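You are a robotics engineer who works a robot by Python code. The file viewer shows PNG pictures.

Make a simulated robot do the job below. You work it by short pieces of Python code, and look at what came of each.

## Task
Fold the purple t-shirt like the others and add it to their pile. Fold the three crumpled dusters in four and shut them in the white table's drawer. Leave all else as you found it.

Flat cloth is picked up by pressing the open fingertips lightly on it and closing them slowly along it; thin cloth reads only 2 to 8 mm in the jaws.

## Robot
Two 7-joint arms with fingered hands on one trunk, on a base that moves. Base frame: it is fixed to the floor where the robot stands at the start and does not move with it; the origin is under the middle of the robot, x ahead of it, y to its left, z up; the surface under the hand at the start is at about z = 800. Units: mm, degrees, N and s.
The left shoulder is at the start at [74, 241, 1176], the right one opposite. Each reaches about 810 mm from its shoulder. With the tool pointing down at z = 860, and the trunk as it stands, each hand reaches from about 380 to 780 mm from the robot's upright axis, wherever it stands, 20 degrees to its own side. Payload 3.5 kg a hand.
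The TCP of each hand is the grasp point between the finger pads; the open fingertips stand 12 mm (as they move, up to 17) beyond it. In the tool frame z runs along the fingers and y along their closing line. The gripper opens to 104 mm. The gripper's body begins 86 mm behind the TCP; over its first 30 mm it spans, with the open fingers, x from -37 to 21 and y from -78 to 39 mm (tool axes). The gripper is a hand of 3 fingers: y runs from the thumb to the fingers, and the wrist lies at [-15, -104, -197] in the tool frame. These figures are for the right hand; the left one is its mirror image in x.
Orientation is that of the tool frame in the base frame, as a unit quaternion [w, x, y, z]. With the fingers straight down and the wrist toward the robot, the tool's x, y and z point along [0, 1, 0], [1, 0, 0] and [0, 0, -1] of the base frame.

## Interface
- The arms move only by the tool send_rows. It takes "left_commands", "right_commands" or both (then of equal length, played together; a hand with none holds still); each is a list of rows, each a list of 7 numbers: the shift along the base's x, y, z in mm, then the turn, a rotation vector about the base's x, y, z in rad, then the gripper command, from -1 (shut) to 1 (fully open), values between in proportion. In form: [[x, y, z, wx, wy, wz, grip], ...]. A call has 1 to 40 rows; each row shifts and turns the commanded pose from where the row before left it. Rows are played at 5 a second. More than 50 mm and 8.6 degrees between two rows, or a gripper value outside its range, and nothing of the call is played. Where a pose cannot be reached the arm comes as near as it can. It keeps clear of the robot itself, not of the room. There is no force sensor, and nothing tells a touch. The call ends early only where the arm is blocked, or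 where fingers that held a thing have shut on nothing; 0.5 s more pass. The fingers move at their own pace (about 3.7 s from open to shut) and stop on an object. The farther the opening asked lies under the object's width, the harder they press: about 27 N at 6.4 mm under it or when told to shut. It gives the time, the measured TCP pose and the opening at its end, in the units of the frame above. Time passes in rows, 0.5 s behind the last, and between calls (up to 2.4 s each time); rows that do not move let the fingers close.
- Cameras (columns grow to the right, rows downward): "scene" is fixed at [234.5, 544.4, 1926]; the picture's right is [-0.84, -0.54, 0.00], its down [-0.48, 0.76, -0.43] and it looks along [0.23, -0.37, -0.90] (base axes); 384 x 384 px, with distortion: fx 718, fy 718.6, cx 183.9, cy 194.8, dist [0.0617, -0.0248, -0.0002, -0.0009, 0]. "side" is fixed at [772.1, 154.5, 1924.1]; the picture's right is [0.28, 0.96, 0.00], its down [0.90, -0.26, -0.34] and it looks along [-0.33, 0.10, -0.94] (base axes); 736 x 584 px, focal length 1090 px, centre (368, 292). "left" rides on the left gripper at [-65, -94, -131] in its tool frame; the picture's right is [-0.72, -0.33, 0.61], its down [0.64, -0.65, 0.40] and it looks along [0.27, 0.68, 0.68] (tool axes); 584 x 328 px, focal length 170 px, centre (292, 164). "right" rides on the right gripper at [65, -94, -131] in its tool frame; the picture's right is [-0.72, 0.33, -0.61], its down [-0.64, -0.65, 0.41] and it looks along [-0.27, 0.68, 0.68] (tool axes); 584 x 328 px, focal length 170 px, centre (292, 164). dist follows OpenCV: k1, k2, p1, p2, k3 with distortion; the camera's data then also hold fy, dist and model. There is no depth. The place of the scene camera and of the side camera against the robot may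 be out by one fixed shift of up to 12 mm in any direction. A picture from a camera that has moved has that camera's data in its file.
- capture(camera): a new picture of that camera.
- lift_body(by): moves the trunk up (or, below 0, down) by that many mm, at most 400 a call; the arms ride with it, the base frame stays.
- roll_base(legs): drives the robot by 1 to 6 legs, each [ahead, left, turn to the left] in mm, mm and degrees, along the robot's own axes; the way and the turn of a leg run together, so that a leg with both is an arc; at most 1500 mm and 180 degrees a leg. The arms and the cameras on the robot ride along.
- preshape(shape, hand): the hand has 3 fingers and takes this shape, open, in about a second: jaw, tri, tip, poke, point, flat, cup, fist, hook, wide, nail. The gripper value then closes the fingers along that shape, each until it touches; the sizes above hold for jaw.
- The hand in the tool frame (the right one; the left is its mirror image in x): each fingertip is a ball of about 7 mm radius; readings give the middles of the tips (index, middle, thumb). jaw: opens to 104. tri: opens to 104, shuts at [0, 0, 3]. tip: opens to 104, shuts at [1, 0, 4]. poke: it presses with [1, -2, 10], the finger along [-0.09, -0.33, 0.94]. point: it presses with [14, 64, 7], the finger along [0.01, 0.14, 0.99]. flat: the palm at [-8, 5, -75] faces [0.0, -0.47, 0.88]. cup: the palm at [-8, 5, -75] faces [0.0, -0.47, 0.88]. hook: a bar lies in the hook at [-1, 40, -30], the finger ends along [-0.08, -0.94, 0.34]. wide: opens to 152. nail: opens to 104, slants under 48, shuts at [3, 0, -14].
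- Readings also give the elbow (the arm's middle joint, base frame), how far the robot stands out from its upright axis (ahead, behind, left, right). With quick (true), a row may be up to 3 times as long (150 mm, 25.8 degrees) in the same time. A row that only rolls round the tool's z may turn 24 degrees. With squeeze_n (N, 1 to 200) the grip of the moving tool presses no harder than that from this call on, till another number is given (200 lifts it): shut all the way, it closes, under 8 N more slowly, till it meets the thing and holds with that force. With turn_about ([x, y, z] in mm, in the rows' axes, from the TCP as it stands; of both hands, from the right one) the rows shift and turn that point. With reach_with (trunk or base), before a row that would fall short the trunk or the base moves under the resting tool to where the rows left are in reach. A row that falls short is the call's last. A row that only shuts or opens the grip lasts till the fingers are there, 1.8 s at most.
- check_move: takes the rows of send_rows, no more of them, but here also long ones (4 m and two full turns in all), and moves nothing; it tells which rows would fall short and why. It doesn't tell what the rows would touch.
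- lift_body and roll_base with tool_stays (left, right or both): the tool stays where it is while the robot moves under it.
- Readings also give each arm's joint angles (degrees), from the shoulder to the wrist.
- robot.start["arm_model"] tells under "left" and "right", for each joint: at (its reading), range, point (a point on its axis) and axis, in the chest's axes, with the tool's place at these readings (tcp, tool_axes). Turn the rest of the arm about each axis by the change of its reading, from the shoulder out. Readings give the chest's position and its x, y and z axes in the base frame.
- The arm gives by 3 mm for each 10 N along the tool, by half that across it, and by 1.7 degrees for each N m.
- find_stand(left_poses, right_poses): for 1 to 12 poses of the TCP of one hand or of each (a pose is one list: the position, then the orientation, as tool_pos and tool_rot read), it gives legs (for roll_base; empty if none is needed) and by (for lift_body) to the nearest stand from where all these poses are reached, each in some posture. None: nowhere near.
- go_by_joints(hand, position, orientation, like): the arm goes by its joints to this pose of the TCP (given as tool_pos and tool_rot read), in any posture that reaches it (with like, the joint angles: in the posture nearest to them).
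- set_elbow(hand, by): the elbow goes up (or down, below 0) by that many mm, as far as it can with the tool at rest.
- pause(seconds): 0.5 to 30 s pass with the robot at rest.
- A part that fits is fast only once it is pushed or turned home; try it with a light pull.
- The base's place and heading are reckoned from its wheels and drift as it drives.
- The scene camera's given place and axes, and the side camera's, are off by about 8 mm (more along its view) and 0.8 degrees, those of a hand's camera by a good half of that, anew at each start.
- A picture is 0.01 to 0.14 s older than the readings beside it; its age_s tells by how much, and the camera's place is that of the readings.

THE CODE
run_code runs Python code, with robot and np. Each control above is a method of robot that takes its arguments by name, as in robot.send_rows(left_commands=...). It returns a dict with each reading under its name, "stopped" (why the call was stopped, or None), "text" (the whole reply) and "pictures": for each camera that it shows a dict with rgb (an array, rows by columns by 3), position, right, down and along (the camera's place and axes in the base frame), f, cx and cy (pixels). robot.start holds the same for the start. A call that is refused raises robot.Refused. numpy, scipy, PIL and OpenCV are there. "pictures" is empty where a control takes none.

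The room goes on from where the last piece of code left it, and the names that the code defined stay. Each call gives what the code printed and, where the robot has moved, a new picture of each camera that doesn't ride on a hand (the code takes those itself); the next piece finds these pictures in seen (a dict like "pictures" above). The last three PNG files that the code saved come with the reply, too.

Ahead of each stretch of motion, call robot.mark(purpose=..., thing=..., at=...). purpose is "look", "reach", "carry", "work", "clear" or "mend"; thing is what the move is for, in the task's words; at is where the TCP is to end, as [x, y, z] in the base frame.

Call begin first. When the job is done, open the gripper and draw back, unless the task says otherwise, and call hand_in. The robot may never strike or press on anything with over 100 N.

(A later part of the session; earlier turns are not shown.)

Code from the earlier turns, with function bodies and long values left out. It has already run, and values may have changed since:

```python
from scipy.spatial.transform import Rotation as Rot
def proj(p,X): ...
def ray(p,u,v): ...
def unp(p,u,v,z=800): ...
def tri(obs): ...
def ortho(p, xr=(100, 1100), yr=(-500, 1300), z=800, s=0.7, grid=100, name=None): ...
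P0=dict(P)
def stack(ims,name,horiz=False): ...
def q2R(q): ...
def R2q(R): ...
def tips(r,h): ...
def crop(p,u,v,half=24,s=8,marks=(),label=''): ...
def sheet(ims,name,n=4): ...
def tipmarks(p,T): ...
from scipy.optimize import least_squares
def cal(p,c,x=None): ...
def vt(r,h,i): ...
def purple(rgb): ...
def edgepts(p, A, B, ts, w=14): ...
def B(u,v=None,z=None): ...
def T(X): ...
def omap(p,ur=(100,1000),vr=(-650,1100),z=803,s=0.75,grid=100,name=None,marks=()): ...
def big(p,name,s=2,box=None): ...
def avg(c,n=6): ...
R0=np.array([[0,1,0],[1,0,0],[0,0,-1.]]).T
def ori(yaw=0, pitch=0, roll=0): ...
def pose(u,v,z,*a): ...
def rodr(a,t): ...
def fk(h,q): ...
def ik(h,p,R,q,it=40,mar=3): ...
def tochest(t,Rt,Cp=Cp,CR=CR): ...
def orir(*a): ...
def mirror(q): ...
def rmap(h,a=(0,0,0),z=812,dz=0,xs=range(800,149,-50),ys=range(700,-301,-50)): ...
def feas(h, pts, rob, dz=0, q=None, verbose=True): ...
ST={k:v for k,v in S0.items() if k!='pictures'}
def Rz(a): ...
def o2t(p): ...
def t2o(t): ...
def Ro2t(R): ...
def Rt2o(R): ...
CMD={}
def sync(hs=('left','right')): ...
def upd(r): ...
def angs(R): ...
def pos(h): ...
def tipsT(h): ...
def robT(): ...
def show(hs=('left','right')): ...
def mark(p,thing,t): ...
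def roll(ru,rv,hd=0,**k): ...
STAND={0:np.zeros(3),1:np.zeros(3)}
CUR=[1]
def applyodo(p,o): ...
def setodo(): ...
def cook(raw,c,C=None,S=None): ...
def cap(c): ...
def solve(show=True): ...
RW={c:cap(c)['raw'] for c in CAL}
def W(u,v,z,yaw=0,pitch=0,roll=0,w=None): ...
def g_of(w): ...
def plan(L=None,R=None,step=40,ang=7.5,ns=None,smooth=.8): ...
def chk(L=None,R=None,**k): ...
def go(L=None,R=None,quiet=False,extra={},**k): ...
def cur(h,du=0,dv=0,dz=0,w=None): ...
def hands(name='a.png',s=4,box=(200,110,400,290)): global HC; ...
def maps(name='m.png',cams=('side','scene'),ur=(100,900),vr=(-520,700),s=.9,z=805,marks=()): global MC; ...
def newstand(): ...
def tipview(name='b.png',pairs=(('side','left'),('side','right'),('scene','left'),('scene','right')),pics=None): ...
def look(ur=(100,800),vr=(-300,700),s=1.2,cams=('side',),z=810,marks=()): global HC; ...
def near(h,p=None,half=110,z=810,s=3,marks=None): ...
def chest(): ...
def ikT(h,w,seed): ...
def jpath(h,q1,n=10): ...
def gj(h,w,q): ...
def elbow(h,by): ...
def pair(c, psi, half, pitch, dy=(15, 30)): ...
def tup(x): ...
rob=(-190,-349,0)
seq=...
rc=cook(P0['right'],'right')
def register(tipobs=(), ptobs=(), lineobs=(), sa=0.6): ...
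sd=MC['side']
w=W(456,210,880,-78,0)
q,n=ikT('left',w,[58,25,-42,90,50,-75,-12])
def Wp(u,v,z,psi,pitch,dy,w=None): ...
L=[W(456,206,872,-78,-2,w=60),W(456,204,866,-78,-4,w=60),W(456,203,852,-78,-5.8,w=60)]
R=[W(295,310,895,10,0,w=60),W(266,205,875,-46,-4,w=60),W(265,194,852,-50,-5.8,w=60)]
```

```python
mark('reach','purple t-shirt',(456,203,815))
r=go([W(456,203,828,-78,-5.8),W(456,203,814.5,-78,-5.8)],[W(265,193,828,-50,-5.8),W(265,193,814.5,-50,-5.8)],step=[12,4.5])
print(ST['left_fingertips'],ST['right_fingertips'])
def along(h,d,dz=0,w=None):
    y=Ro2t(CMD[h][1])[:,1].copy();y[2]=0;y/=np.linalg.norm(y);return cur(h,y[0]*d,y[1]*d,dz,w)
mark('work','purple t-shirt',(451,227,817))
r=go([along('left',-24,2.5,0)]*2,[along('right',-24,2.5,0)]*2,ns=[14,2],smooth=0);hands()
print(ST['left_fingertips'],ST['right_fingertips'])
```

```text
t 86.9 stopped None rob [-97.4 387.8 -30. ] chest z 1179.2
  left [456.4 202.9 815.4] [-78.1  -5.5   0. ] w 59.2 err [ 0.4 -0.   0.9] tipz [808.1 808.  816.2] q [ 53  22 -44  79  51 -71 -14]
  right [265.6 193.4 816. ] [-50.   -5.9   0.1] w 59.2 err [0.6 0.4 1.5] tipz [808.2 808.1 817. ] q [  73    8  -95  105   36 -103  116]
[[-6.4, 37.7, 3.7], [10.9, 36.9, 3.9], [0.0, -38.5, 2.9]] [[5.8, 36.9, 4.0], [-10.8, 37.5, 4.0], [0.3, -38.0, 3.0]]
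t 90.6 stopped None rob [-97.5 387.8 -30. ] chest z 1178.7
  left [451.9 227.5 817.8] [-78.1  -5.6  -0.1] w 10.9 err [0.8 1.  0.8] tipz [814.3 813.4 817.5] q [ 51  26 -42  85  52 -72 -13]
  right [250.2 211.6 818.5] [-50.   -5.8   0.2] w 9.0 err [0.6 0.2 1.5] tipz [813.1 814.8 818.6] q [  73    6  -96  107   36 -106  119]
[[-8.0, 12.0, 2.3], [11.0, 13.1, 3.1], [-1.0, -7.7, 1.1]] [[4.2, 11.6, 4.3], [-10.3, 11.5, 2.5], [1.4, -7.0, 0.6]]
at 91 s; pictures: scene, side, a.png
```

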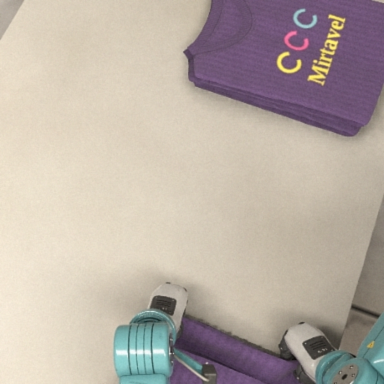

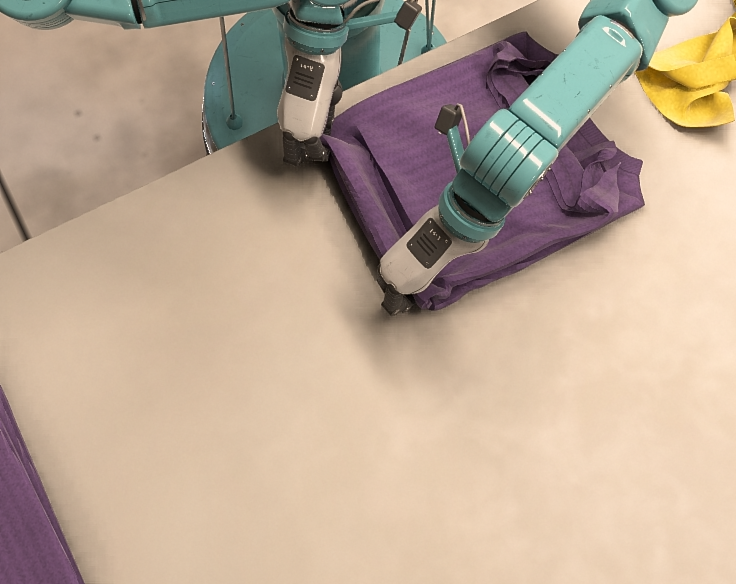

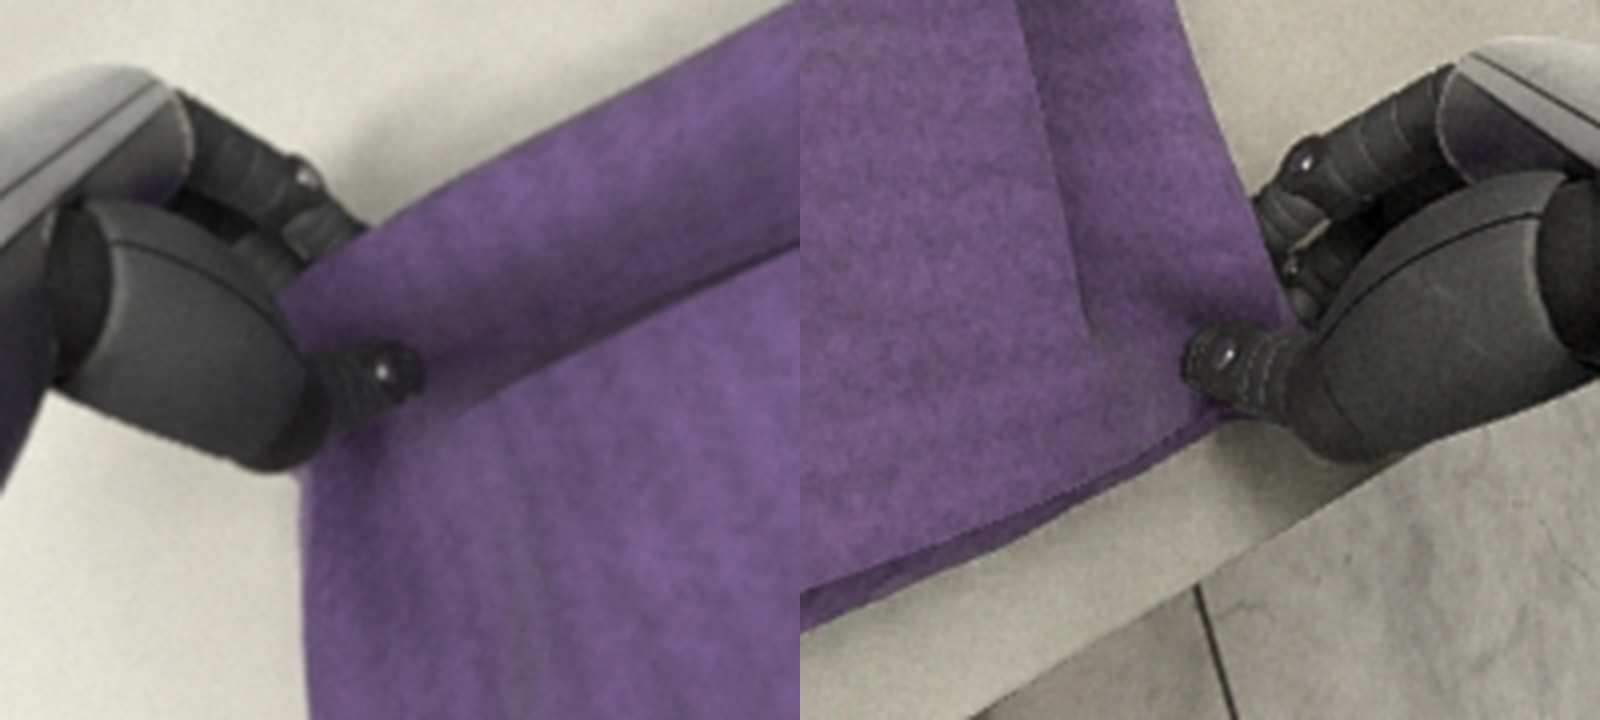

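```python
def rigid(c0,psi0):
    c0=np.array(c0,float);H={h:(Rz(-psi0)@(o2t(CMD[h][0])-c0),Rz(-psi0)@Ro2t(CMD[h][1])) for h in('left','right')}
    def f(seq,w=None):
        out={h:[] for h in H}
        for s in seq:
            M=Rz(s[3])@Rot.from_euler('y',-s[4],degrees=True).as_matrix()
            for h in H: out[h].append(dict(p=np.array(s[:3],float)+Rz(s[3])@H[h][0],R=M@H[h][1],w=s[5] if len(s)>5 else None))
        return out['left'],out['right']
    return f
PK=rigid((351,220,817),-90)
L,R=PK([(354,216,850,-90,4),(370,205,930,-86,14),(400,180,1040,-74,28),(465,105,1145,-52,40),(540,20,1195,-30,46)])
if chk(L,R,step=[12,22,25,28,28]):
    mark('carry','purple t-shirt',L[-1]['p'])
    r=go(L,R,step=[12,22,25,28,28])
HC={c:cap(c) for c in('left','right')};stack([big(HC['left'],None,1.5),big(HC['right'],None,1.5)],'a.png')
```

```text
25 rows: every row is in reach
t 97.1 stopped None rob [-97.5 387.8 -30. ] chest z 1178.3
  left [ 585.9  109.8 1194.1] [-21.6  39.9  -8.6] w 3.8 err [ 1.5 -0.1 -0.9] tipz [1197.8 1197.  1187.3] q [ 83   8 -42  80  -1 -76  53]
  right [ 496.5  -72.6 1195.1] [  0.3  32.3 -27.5] w 5.8 err [-0.2 -0.4  0.1] tipz [1192.5 1202.6 1189. ] q [ 123   24 -108   71   65  -29   24]
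at 97 s; pictures: scene, side, a.png
```

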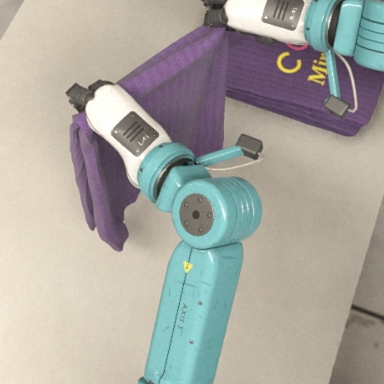

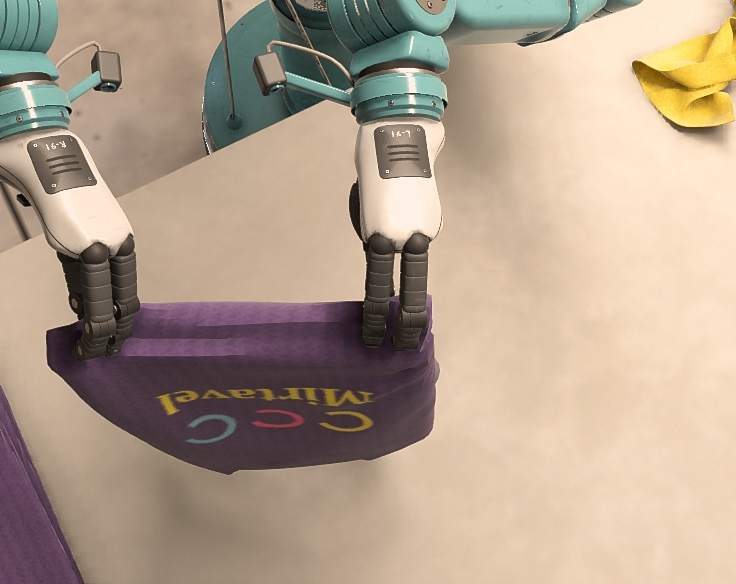

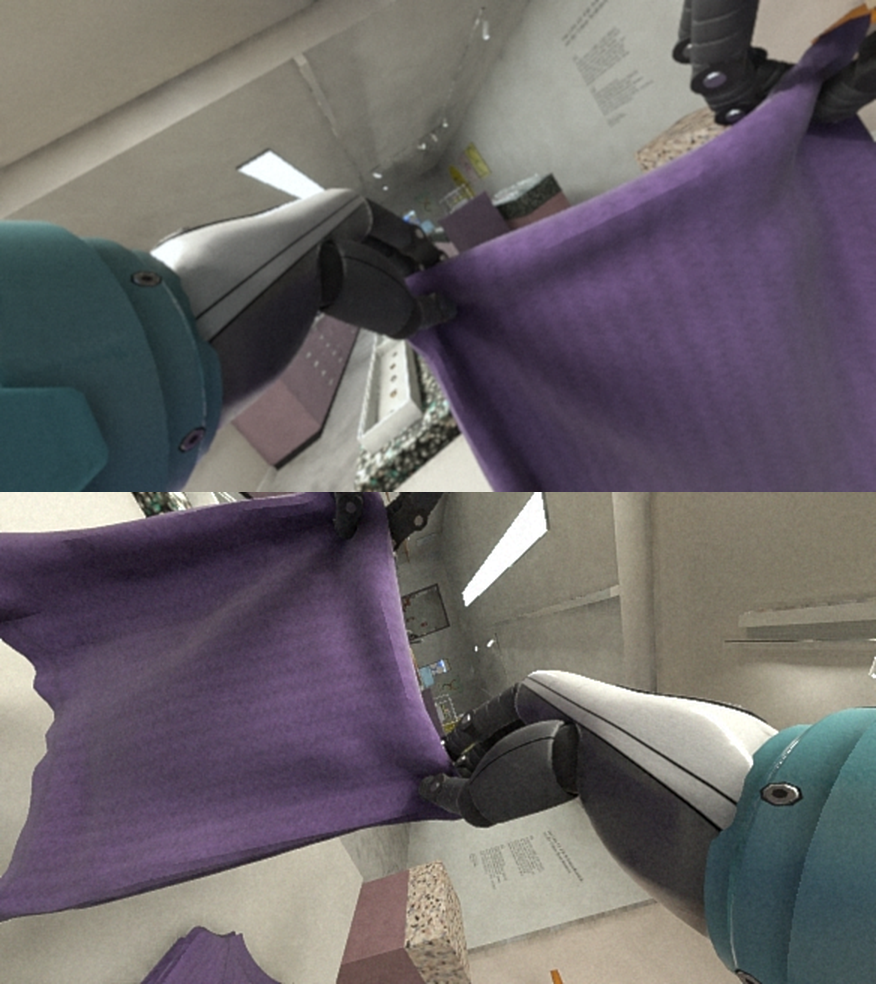

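```python
Sc=avg('scene',4);Sd=avg('side',2)
stack([big(Sc,None,4,(40,0,270,270)),big(Sd,None,2.2,(20,260,480,520))],'a.png',True)
big(HC['right'],'b.png',4,(0,0,330,328))
for z in(850,870,890,910):print(z,T(unp(Sc,120,250,z)).round(),T(unp(Sd,230,473,z)).round(),T(unp(Sd,368,460,z)).round(),T(unp(Sd,432,433,z)).round())
```

```text
850 [569. 145. 850.] [548. -39. 850.] [600.  86. 850.] [607. 155. 850.]
870 [565. 151. 870.] [552. -39. 870.] [604.  85. 870.] [610. 152. 870.]
890 [561. 158. 890.] [556. -38. 890.] [607.  83. 890.] [613. 149. 890.]
910 [556. 164. 910.] [561. -38. 910.] [611.  81. 910.] [617. 146. 910.]
at 99 s; pictures: a.png, b.png
```

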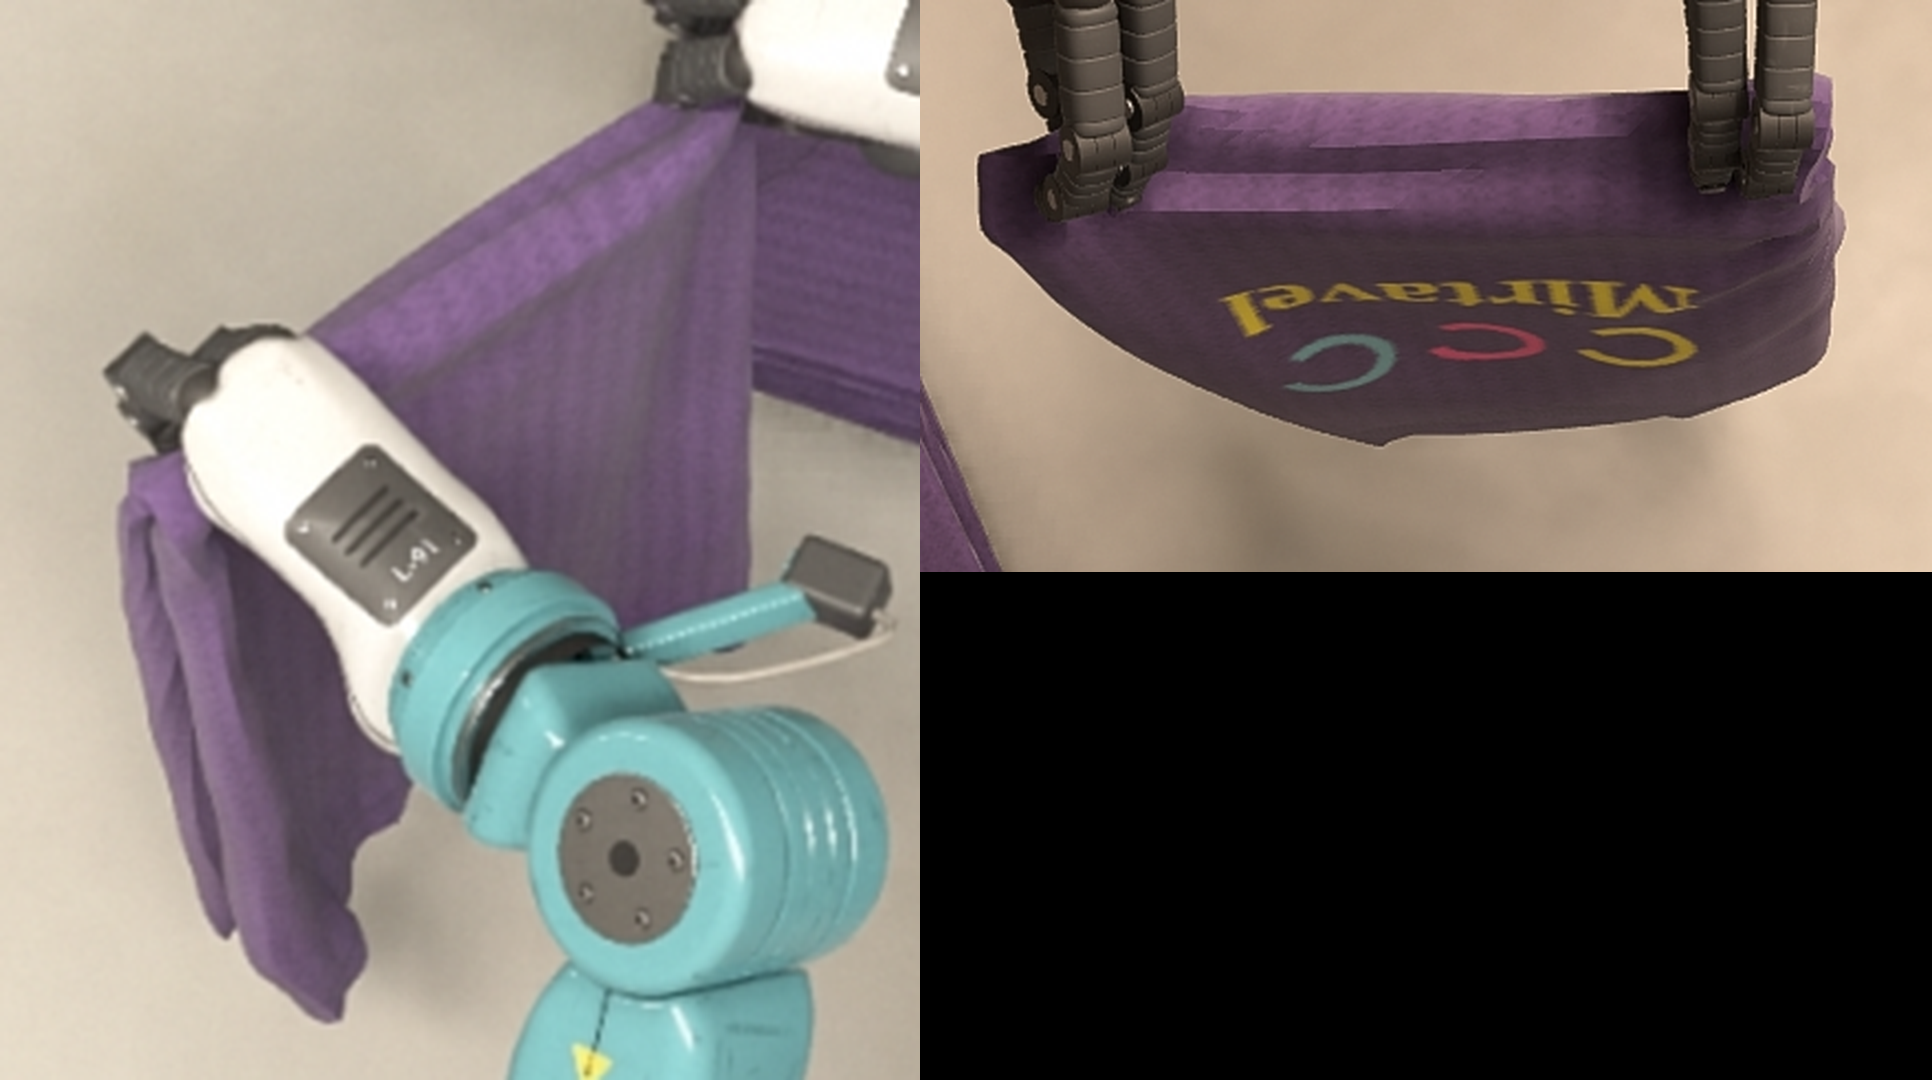

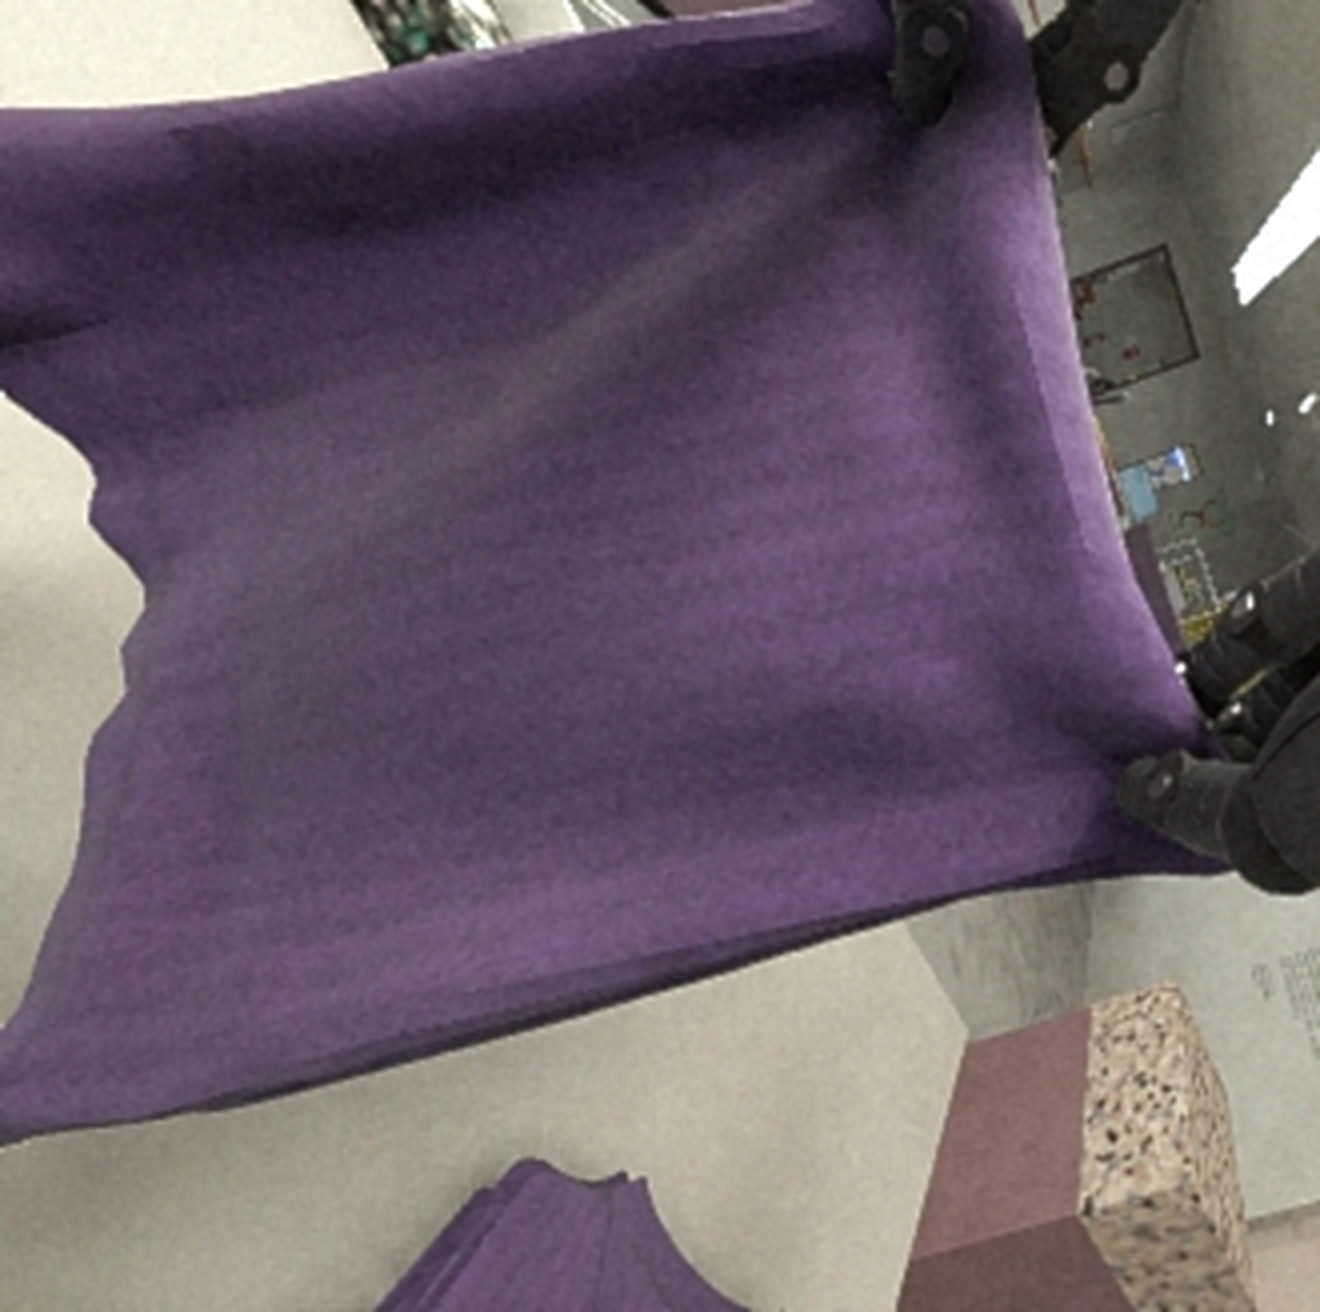

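```python
mark('carry','purple t-shirt',(550,-250,1195))
r=roll(-190,-325,-2);newstand()
HC={c:cap(c) for c in('left','right')};stack([big(HC['left'],None,1.5),big(HC['right'],None,1.5)],'a.png')
stack([omap(HC[c],ur=(150,800),vr=(-650,0),z=841,s=1,grid=50) for c in('left','right')],'m.png',True)
```

```text
t 102.9 stopped None rob [-190.9 -323.6   -2.4] chest z 1178.3
  left [ 544.  -253.3 1194.3] [ 5.8 39.9 -8.7] w 4.2 err [0. 0. 0.] tipz [1197.7 1196.2 1186.9] q [ 83   8 -42  80   0 -76  53]
  right [ 548.8 -456.6 1195.3] [ 27.8  32.5 -27.4] w 5.1 err [0. 0. 0.] tipz [1192.9 1203.1 1188.8] q [ 123   24 -108   71   65  -29   24]
at 103 s; pictures: scene, side, a.png, m.png
```

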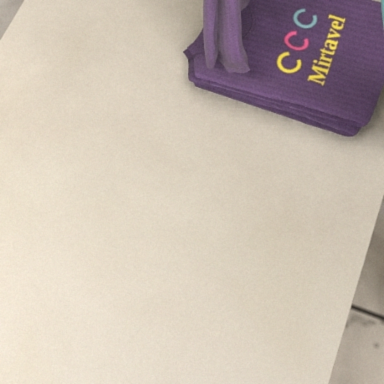

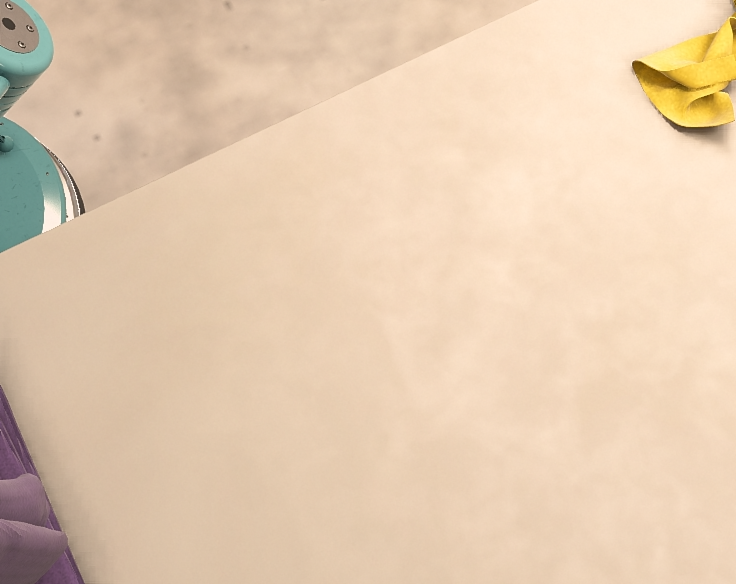

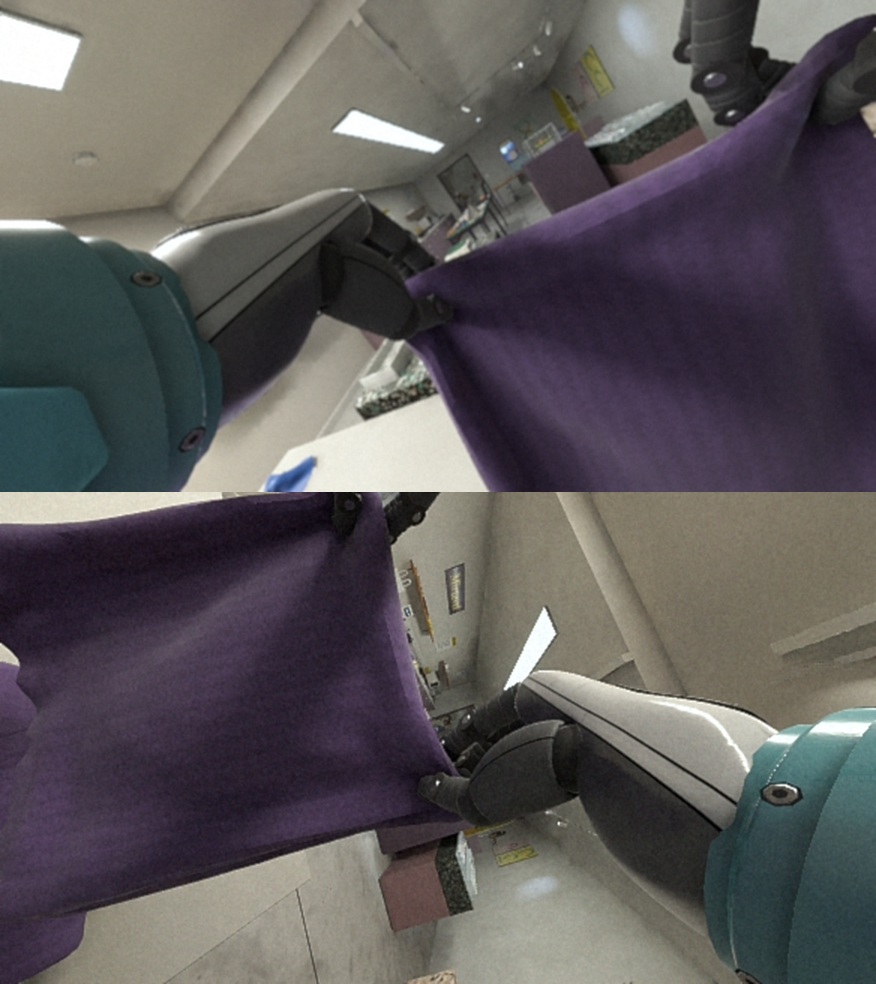

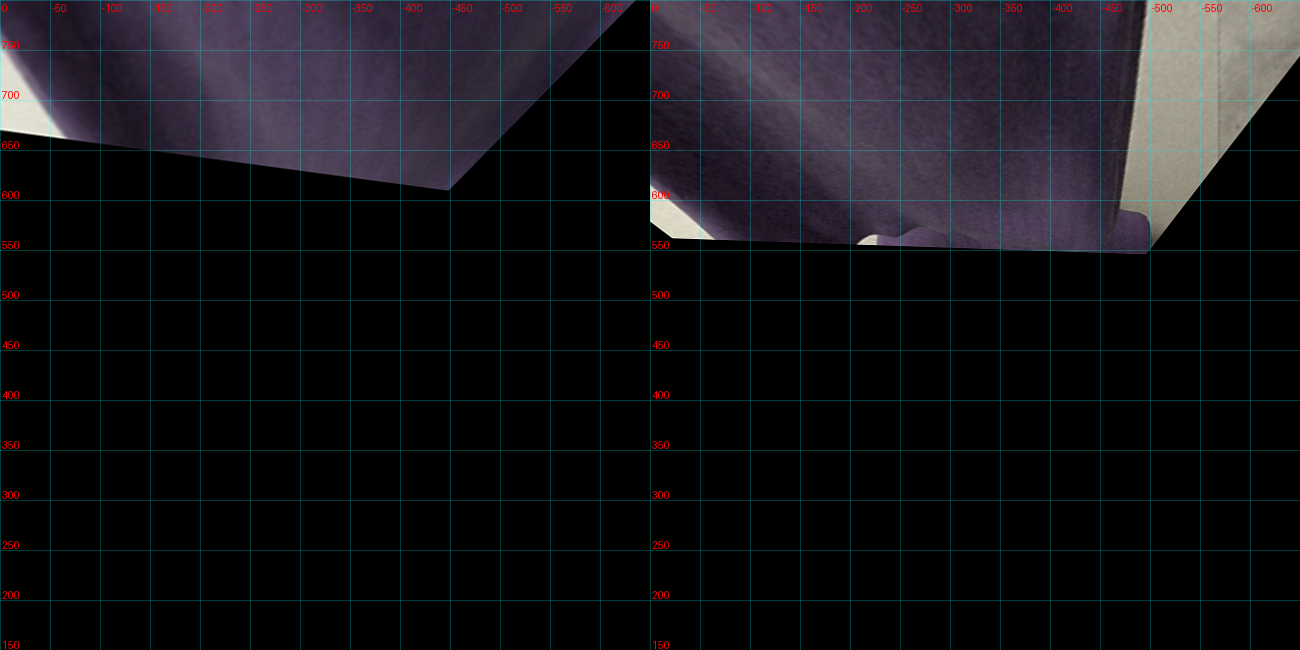

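```python
Sc=avg('scene',4);Sd=avg('side',2);Rr=avg('right',3);Ll=avg('left',3)
sheet([crop(Sc,225,45,half=45,s=6),crop(Sd,45,520,half=60,s=4.5 if 0 else 4),crop(Rr,50,280,half=50,s=5),crop(Rr,190,280,half=50,s=5)],'a.png',4)
print('table right edge',[T(unp(Rr,u,v,801)).round() for u,v in[(110,327),(170,283),(207,257)]])
rc=cook(P0['right'],'right');print('was',[T(unp(rc,u,v,801)).round() for u,v in[(354,228),(357,325)]]);rc=cook(RW['right'],'right');print('was',[T(unp(rc,u,v,801)).round() for u,v in[(375,240),(375,325)]])
stack([omap(cook(P0['right'],'right'),ur=(400,750),vr=(-650,-200),z=841,s=1.5,grid=50),omap(Rr,ur=(400,750),vr=(-650,-200),z=841,s=1.5,grid=50)],'b.png',True)
```

```text
table right edge [array([ 669., -581.,  801.]), array([ 800., -578.,  801.]), array([ 956., -579.,  801.])]
was [array([ 689., -572.,  801.]), array([ 388., -563.,  801.])]
was [array([ 533., -573.,  801.]), array([ 236., -569.,  801.])]
at 104 s; pictures: b.png
```

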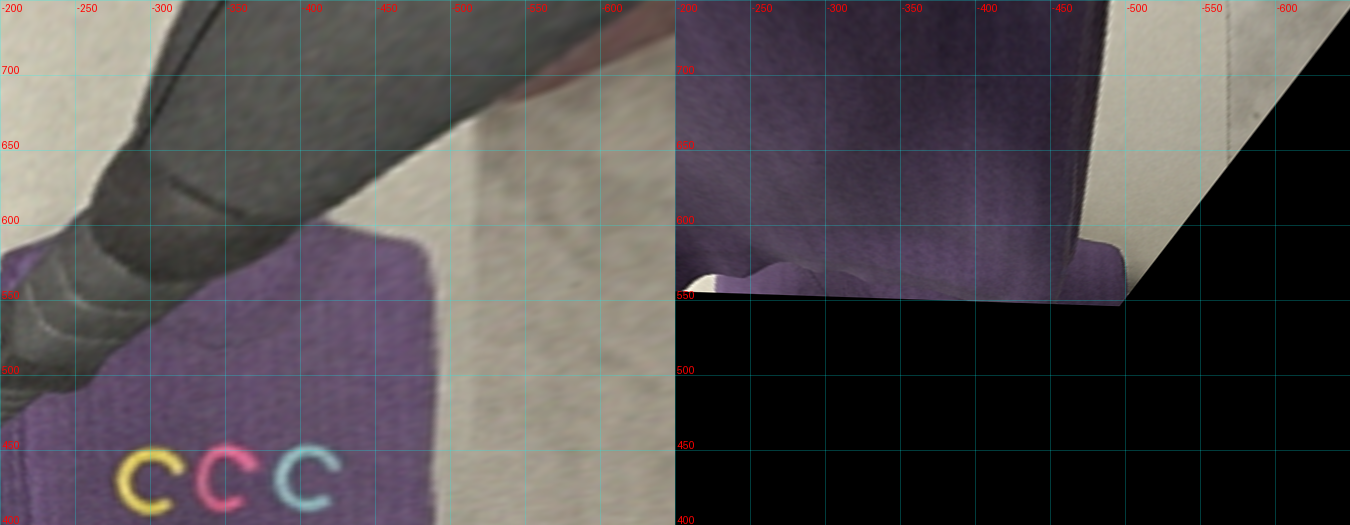

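```python
STAND[CUR[0]][1]+=10;setodo()
Rr=cook(Rr['raw'],'right')
sheet([crop(Sc,225,45,half=45,s=6),crop(Sd,45,520,half=60,s=4)],'c.png',4)
for a,b in[((211,69),(66,538)),((230,73),(48,512)),((248,70),(30,474))]:
    Y,e=tri([(Sc,*a),(Sd,*b)]);print(T(Y).round(),np.round(e,1))
print('cam',T(Rr['position']).round())
for uu in(540,560,580):
    o=T(Rr['position'])
    for px in[(0,286),(55,277),(150,252),(250,228),(0,22),(100,17),(200,3),(13,115),(36,147),(20,205),(0,257)]:
        d=T(ray(Rr,*px));print((o+d*(uu-o[0])/d[0]).round()[1:],end=' ')
    print()
show()
```

```text
[ 542. -196.  903.] [0.1 0.1]
[ 511. -203.  898.] [0.6 0.6]
[ 479. -198.  929.] [0.5 0.5]
cam [ 373. -443. 1216.]
[-443.  857.] [-452.  926.] [-457. 1039.] [-465. 1147.] [-99. 882.] [-159. 1030.] [-198. 1161.] [-245.  891.] [-299.  919.] [-362.  890.] [-412.  859.] 
[-443.  814.] [-453.  892.] [-459. 1018.] [-467. 1139.] [-58. 842.] [-125. 1008.] [-169. 1154.] [-222.  852.] [-282.  883.] [-352.  851.] [-408.  816.] 
[-443.  770.] [-454.  857.] [-461.  997.] [-470. 1130.] [-16. 801.] [-91. 986.] [-139. 1148.] [-198.  812.] [-265.  848.] [-342.  812.] [-405.  773.] 
t 102.9 stopped None rob [-190.9 -313.6   -2.4] chest z 1178.3
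  left [ 544.  -243.3 1194.3] [ 5.8 39.9 -8.7] w 4.2 err [0. 0. 0.] tipz [1197.7 1196.2 1186.9] q [ 83   8 -42  80   0 -76  53]
  right [ 548.8 -446.6 1195.3] [ 27.8  32.5 -27.4] w 5.1 err [0. 0. 0.] tipz [1192.9 1203.1 1188.8] q [ 123   24 -108   71   65  -29   24]
at 104 s; pictures: c.png
```

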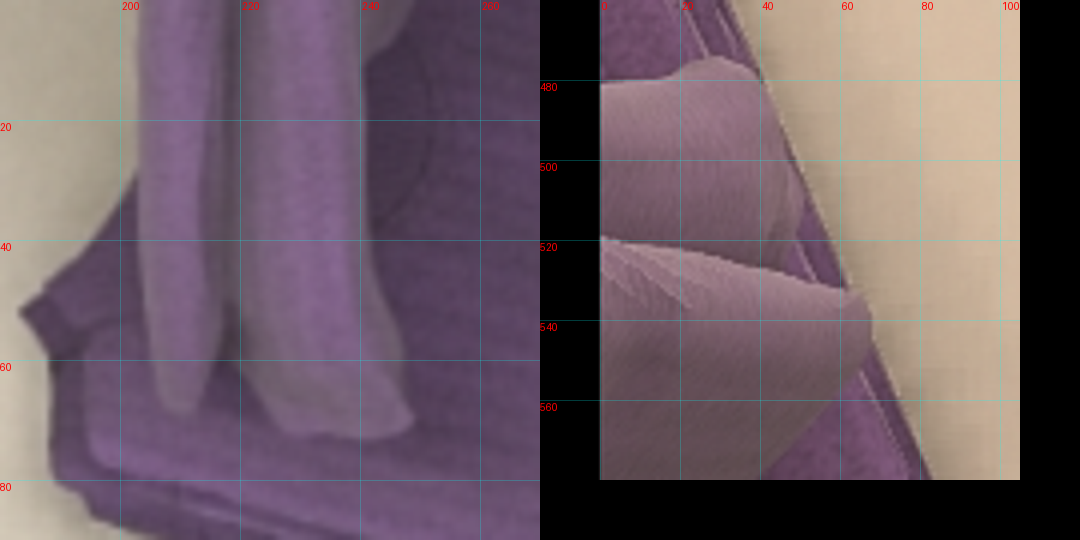

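```python
def two(seq,dpitch=0):
    # seq rows: u,v,z,(left extra du),(left extra dz),dyaw,dpitch
    L=[];R=[]
    for u,v,z,du,dz,dy,dp in seq:
        M=Rz(dy)@Rot.from_euler('y',-dp,degrees=True).as_matrix()
        L.append(dict(p=np.array([u+du/2,v+102.5,z+dz/2]),R=M@RL0,w=None));R.append(dict(p=np.array([u-du/2,v-102.5,z-dz/2]),R=M@RR0,w=None))
    return L,R
RL0=Ro2t(CMD['left'][1]);RR0=Ro2t(CMD['right'][1])
seq=[(640,-345,1192,-4,-15,0,2),(640,-345,1172,-4,-15,0,2),(608,-345,1136,-2,-15,0,2),(535,-347,1072,2,-13,-1,0),(438,-350,985,6,-9,-2,0),(345,-353,905,9,-4,-3,0),(312,-354,882,10,-1,-3,0)]
L,R=two(seq)
if chk(L,R,step=[20,12,16,20,22,22,12]):
    mark('carry','purple t-shirt',L[-1]['p'])
    r=go(L,R,step=[20,12,16,20,22,22,12])
def pilelook(z=862):
    global HC
    HC={c:cap(c) for c in('left','right','scene')};stack([big(HC['left'],None,1.5),big(HC['right'],None,1.5)],'a.png')
    stack([omap(HC[c],ur=(180,700),vr=(-560,-140),z=z,s=1.3,grid=50) for c in('scene','left','right')],'m.png',True)
    big(HC['scene'],'b.png',5,(160,0,384,160))
pilelook()
```

```text
33 rows: right hand would fall short: row 5 (row 5: the arm is stretched; short by 6.0 mm and 0.0 degrees; another posture of the arm reaches the last pose; with reach_with the robot looks for a place from which the rows are in reach)
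at 104 s; pictures: scene, side, a.png, m.png, b.png
```

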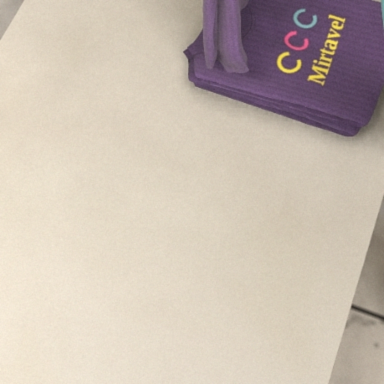

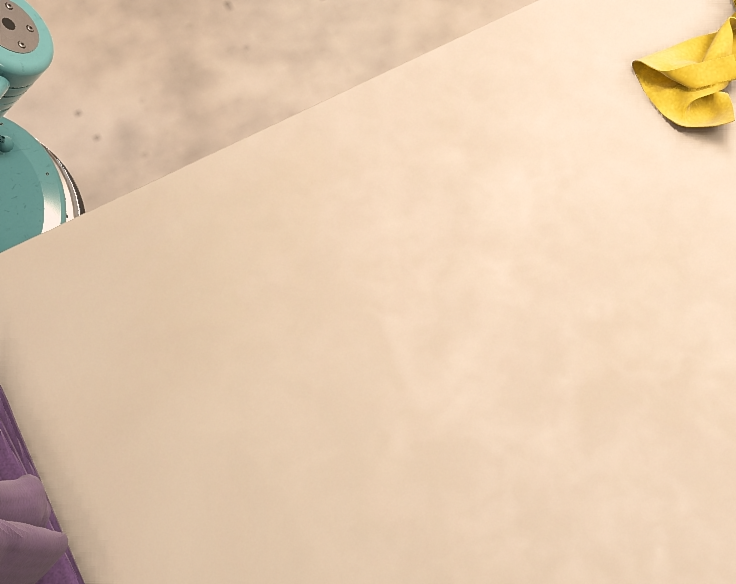

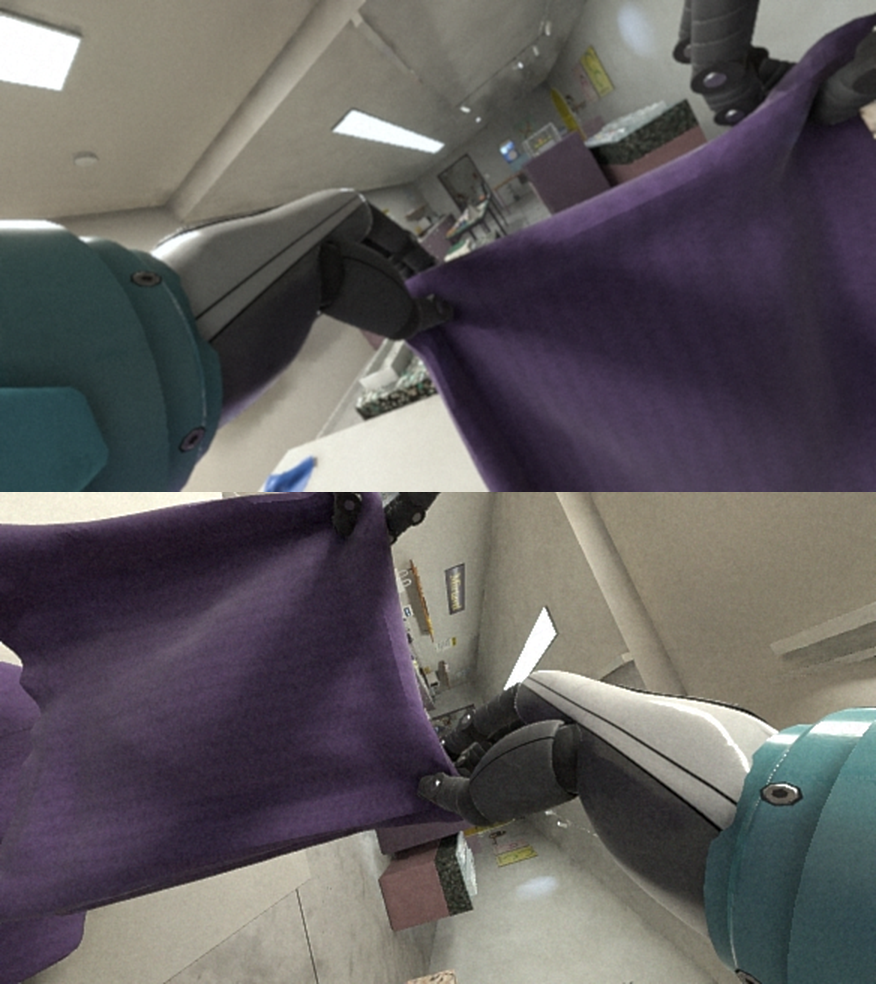

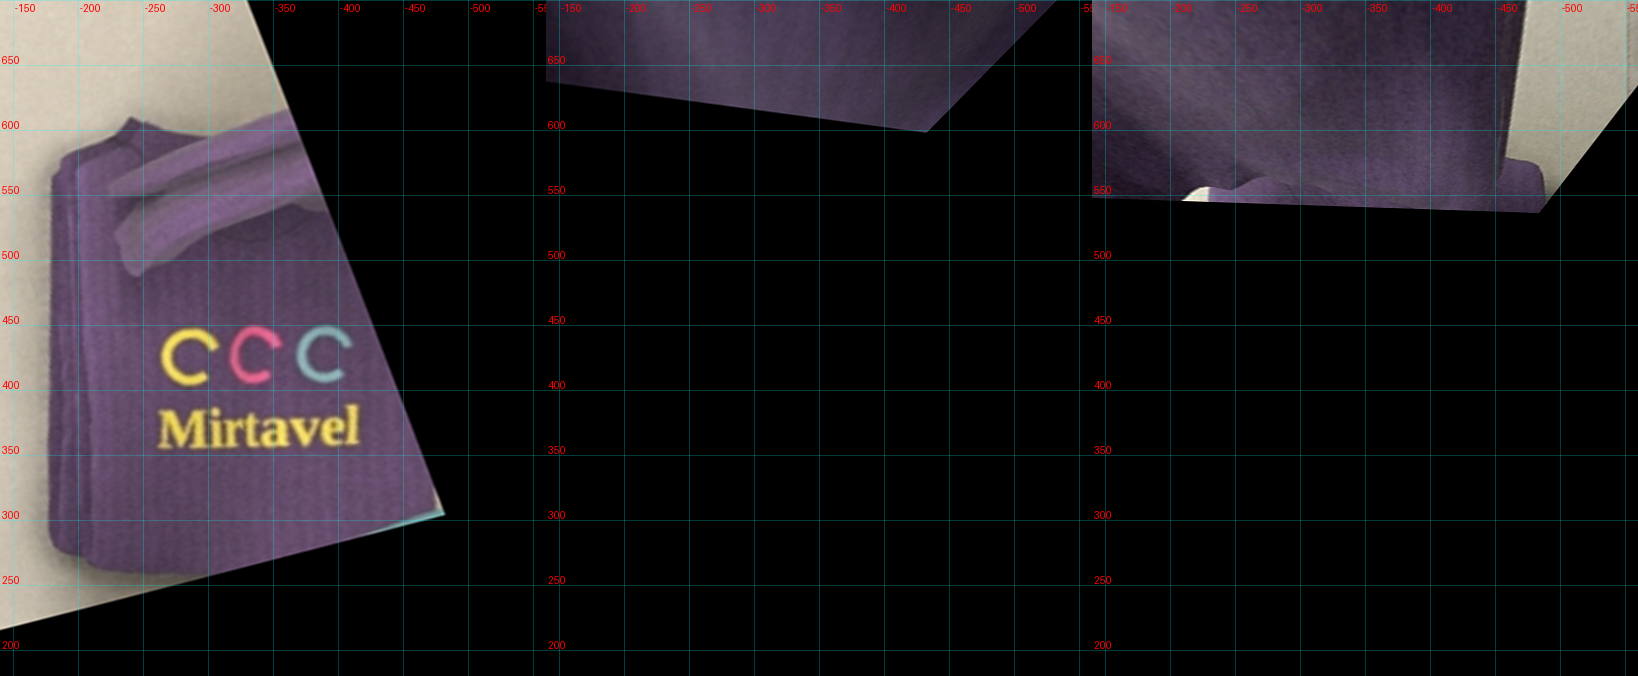

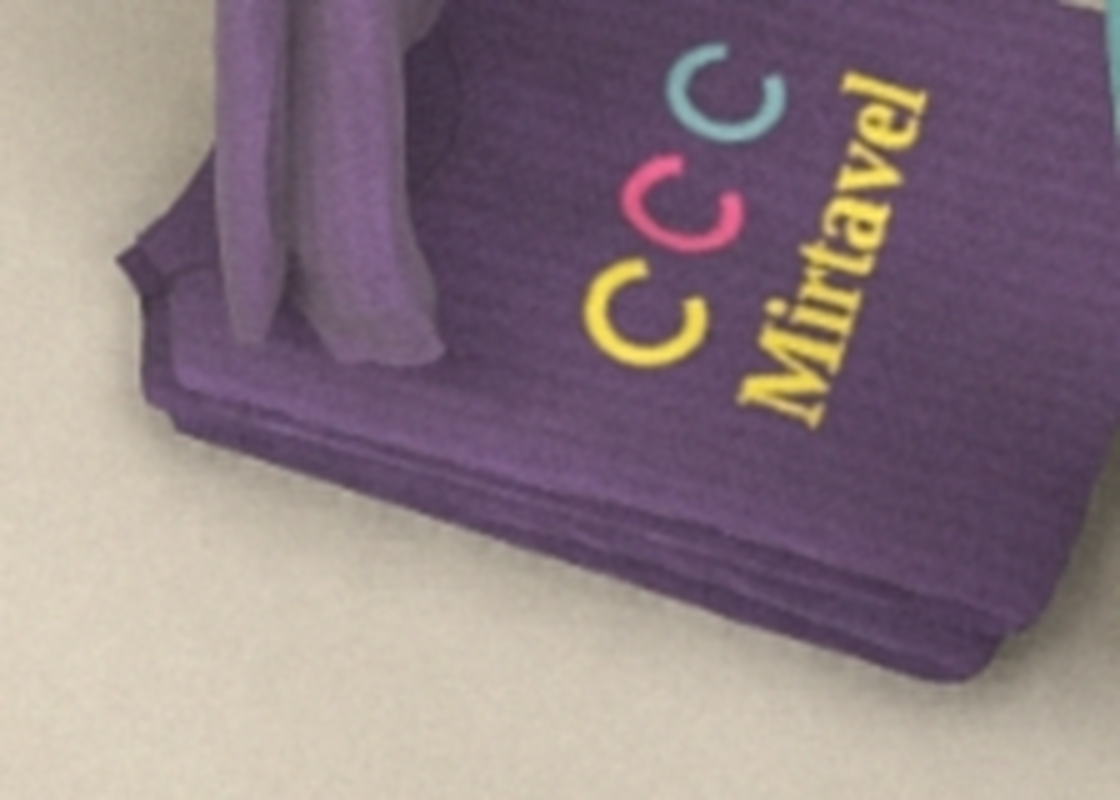

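```python
seq=[(626,-345,1190,-2,-15,0,2),(626,-345,1168,-2,-15,0,2),(596,-345,1132,0,-15,0,2),(528,-347,1068,2,-13,-1,0),(434,-350,983,6,-9,-2,0),(345,-353,905,9,-4,-3,0),(312,-354,882,10,-1,-3,0)]
L,R=two(seq)
if chk(L,R,step=[20,12,16,20,22,22,12]):
    mark('carry','purple t-shirt',L[-1]['p'])
    r=go(L,R,step=[20,12,16,20,22,22,12])
    pilelook()
```

```text
31 rows: every row is in reach
t 110.2 stopped None rob [-190.9 -314.    -2.4] chest z 1178.3
  left [ 317.2 -253.2  881.7] [ 2.7 40.2 -8.7] w 3.8 err [ 0.2 -1.7  0.2] tipz [885.2 883.6 874.3] q [ 29  24 -62 119 -42 -77  80]
  right [ 306.7 -456.6  882.8] [ 24.6  32.4 -27.5] w 5.1 err [-0.3 -0.1  0.3] tipz [880.4 890.6 876.3] q [  74   47 -106  127  -21  -67   70]
at 110 s; pictures: scene, side, a.png, m.png, b.png
```

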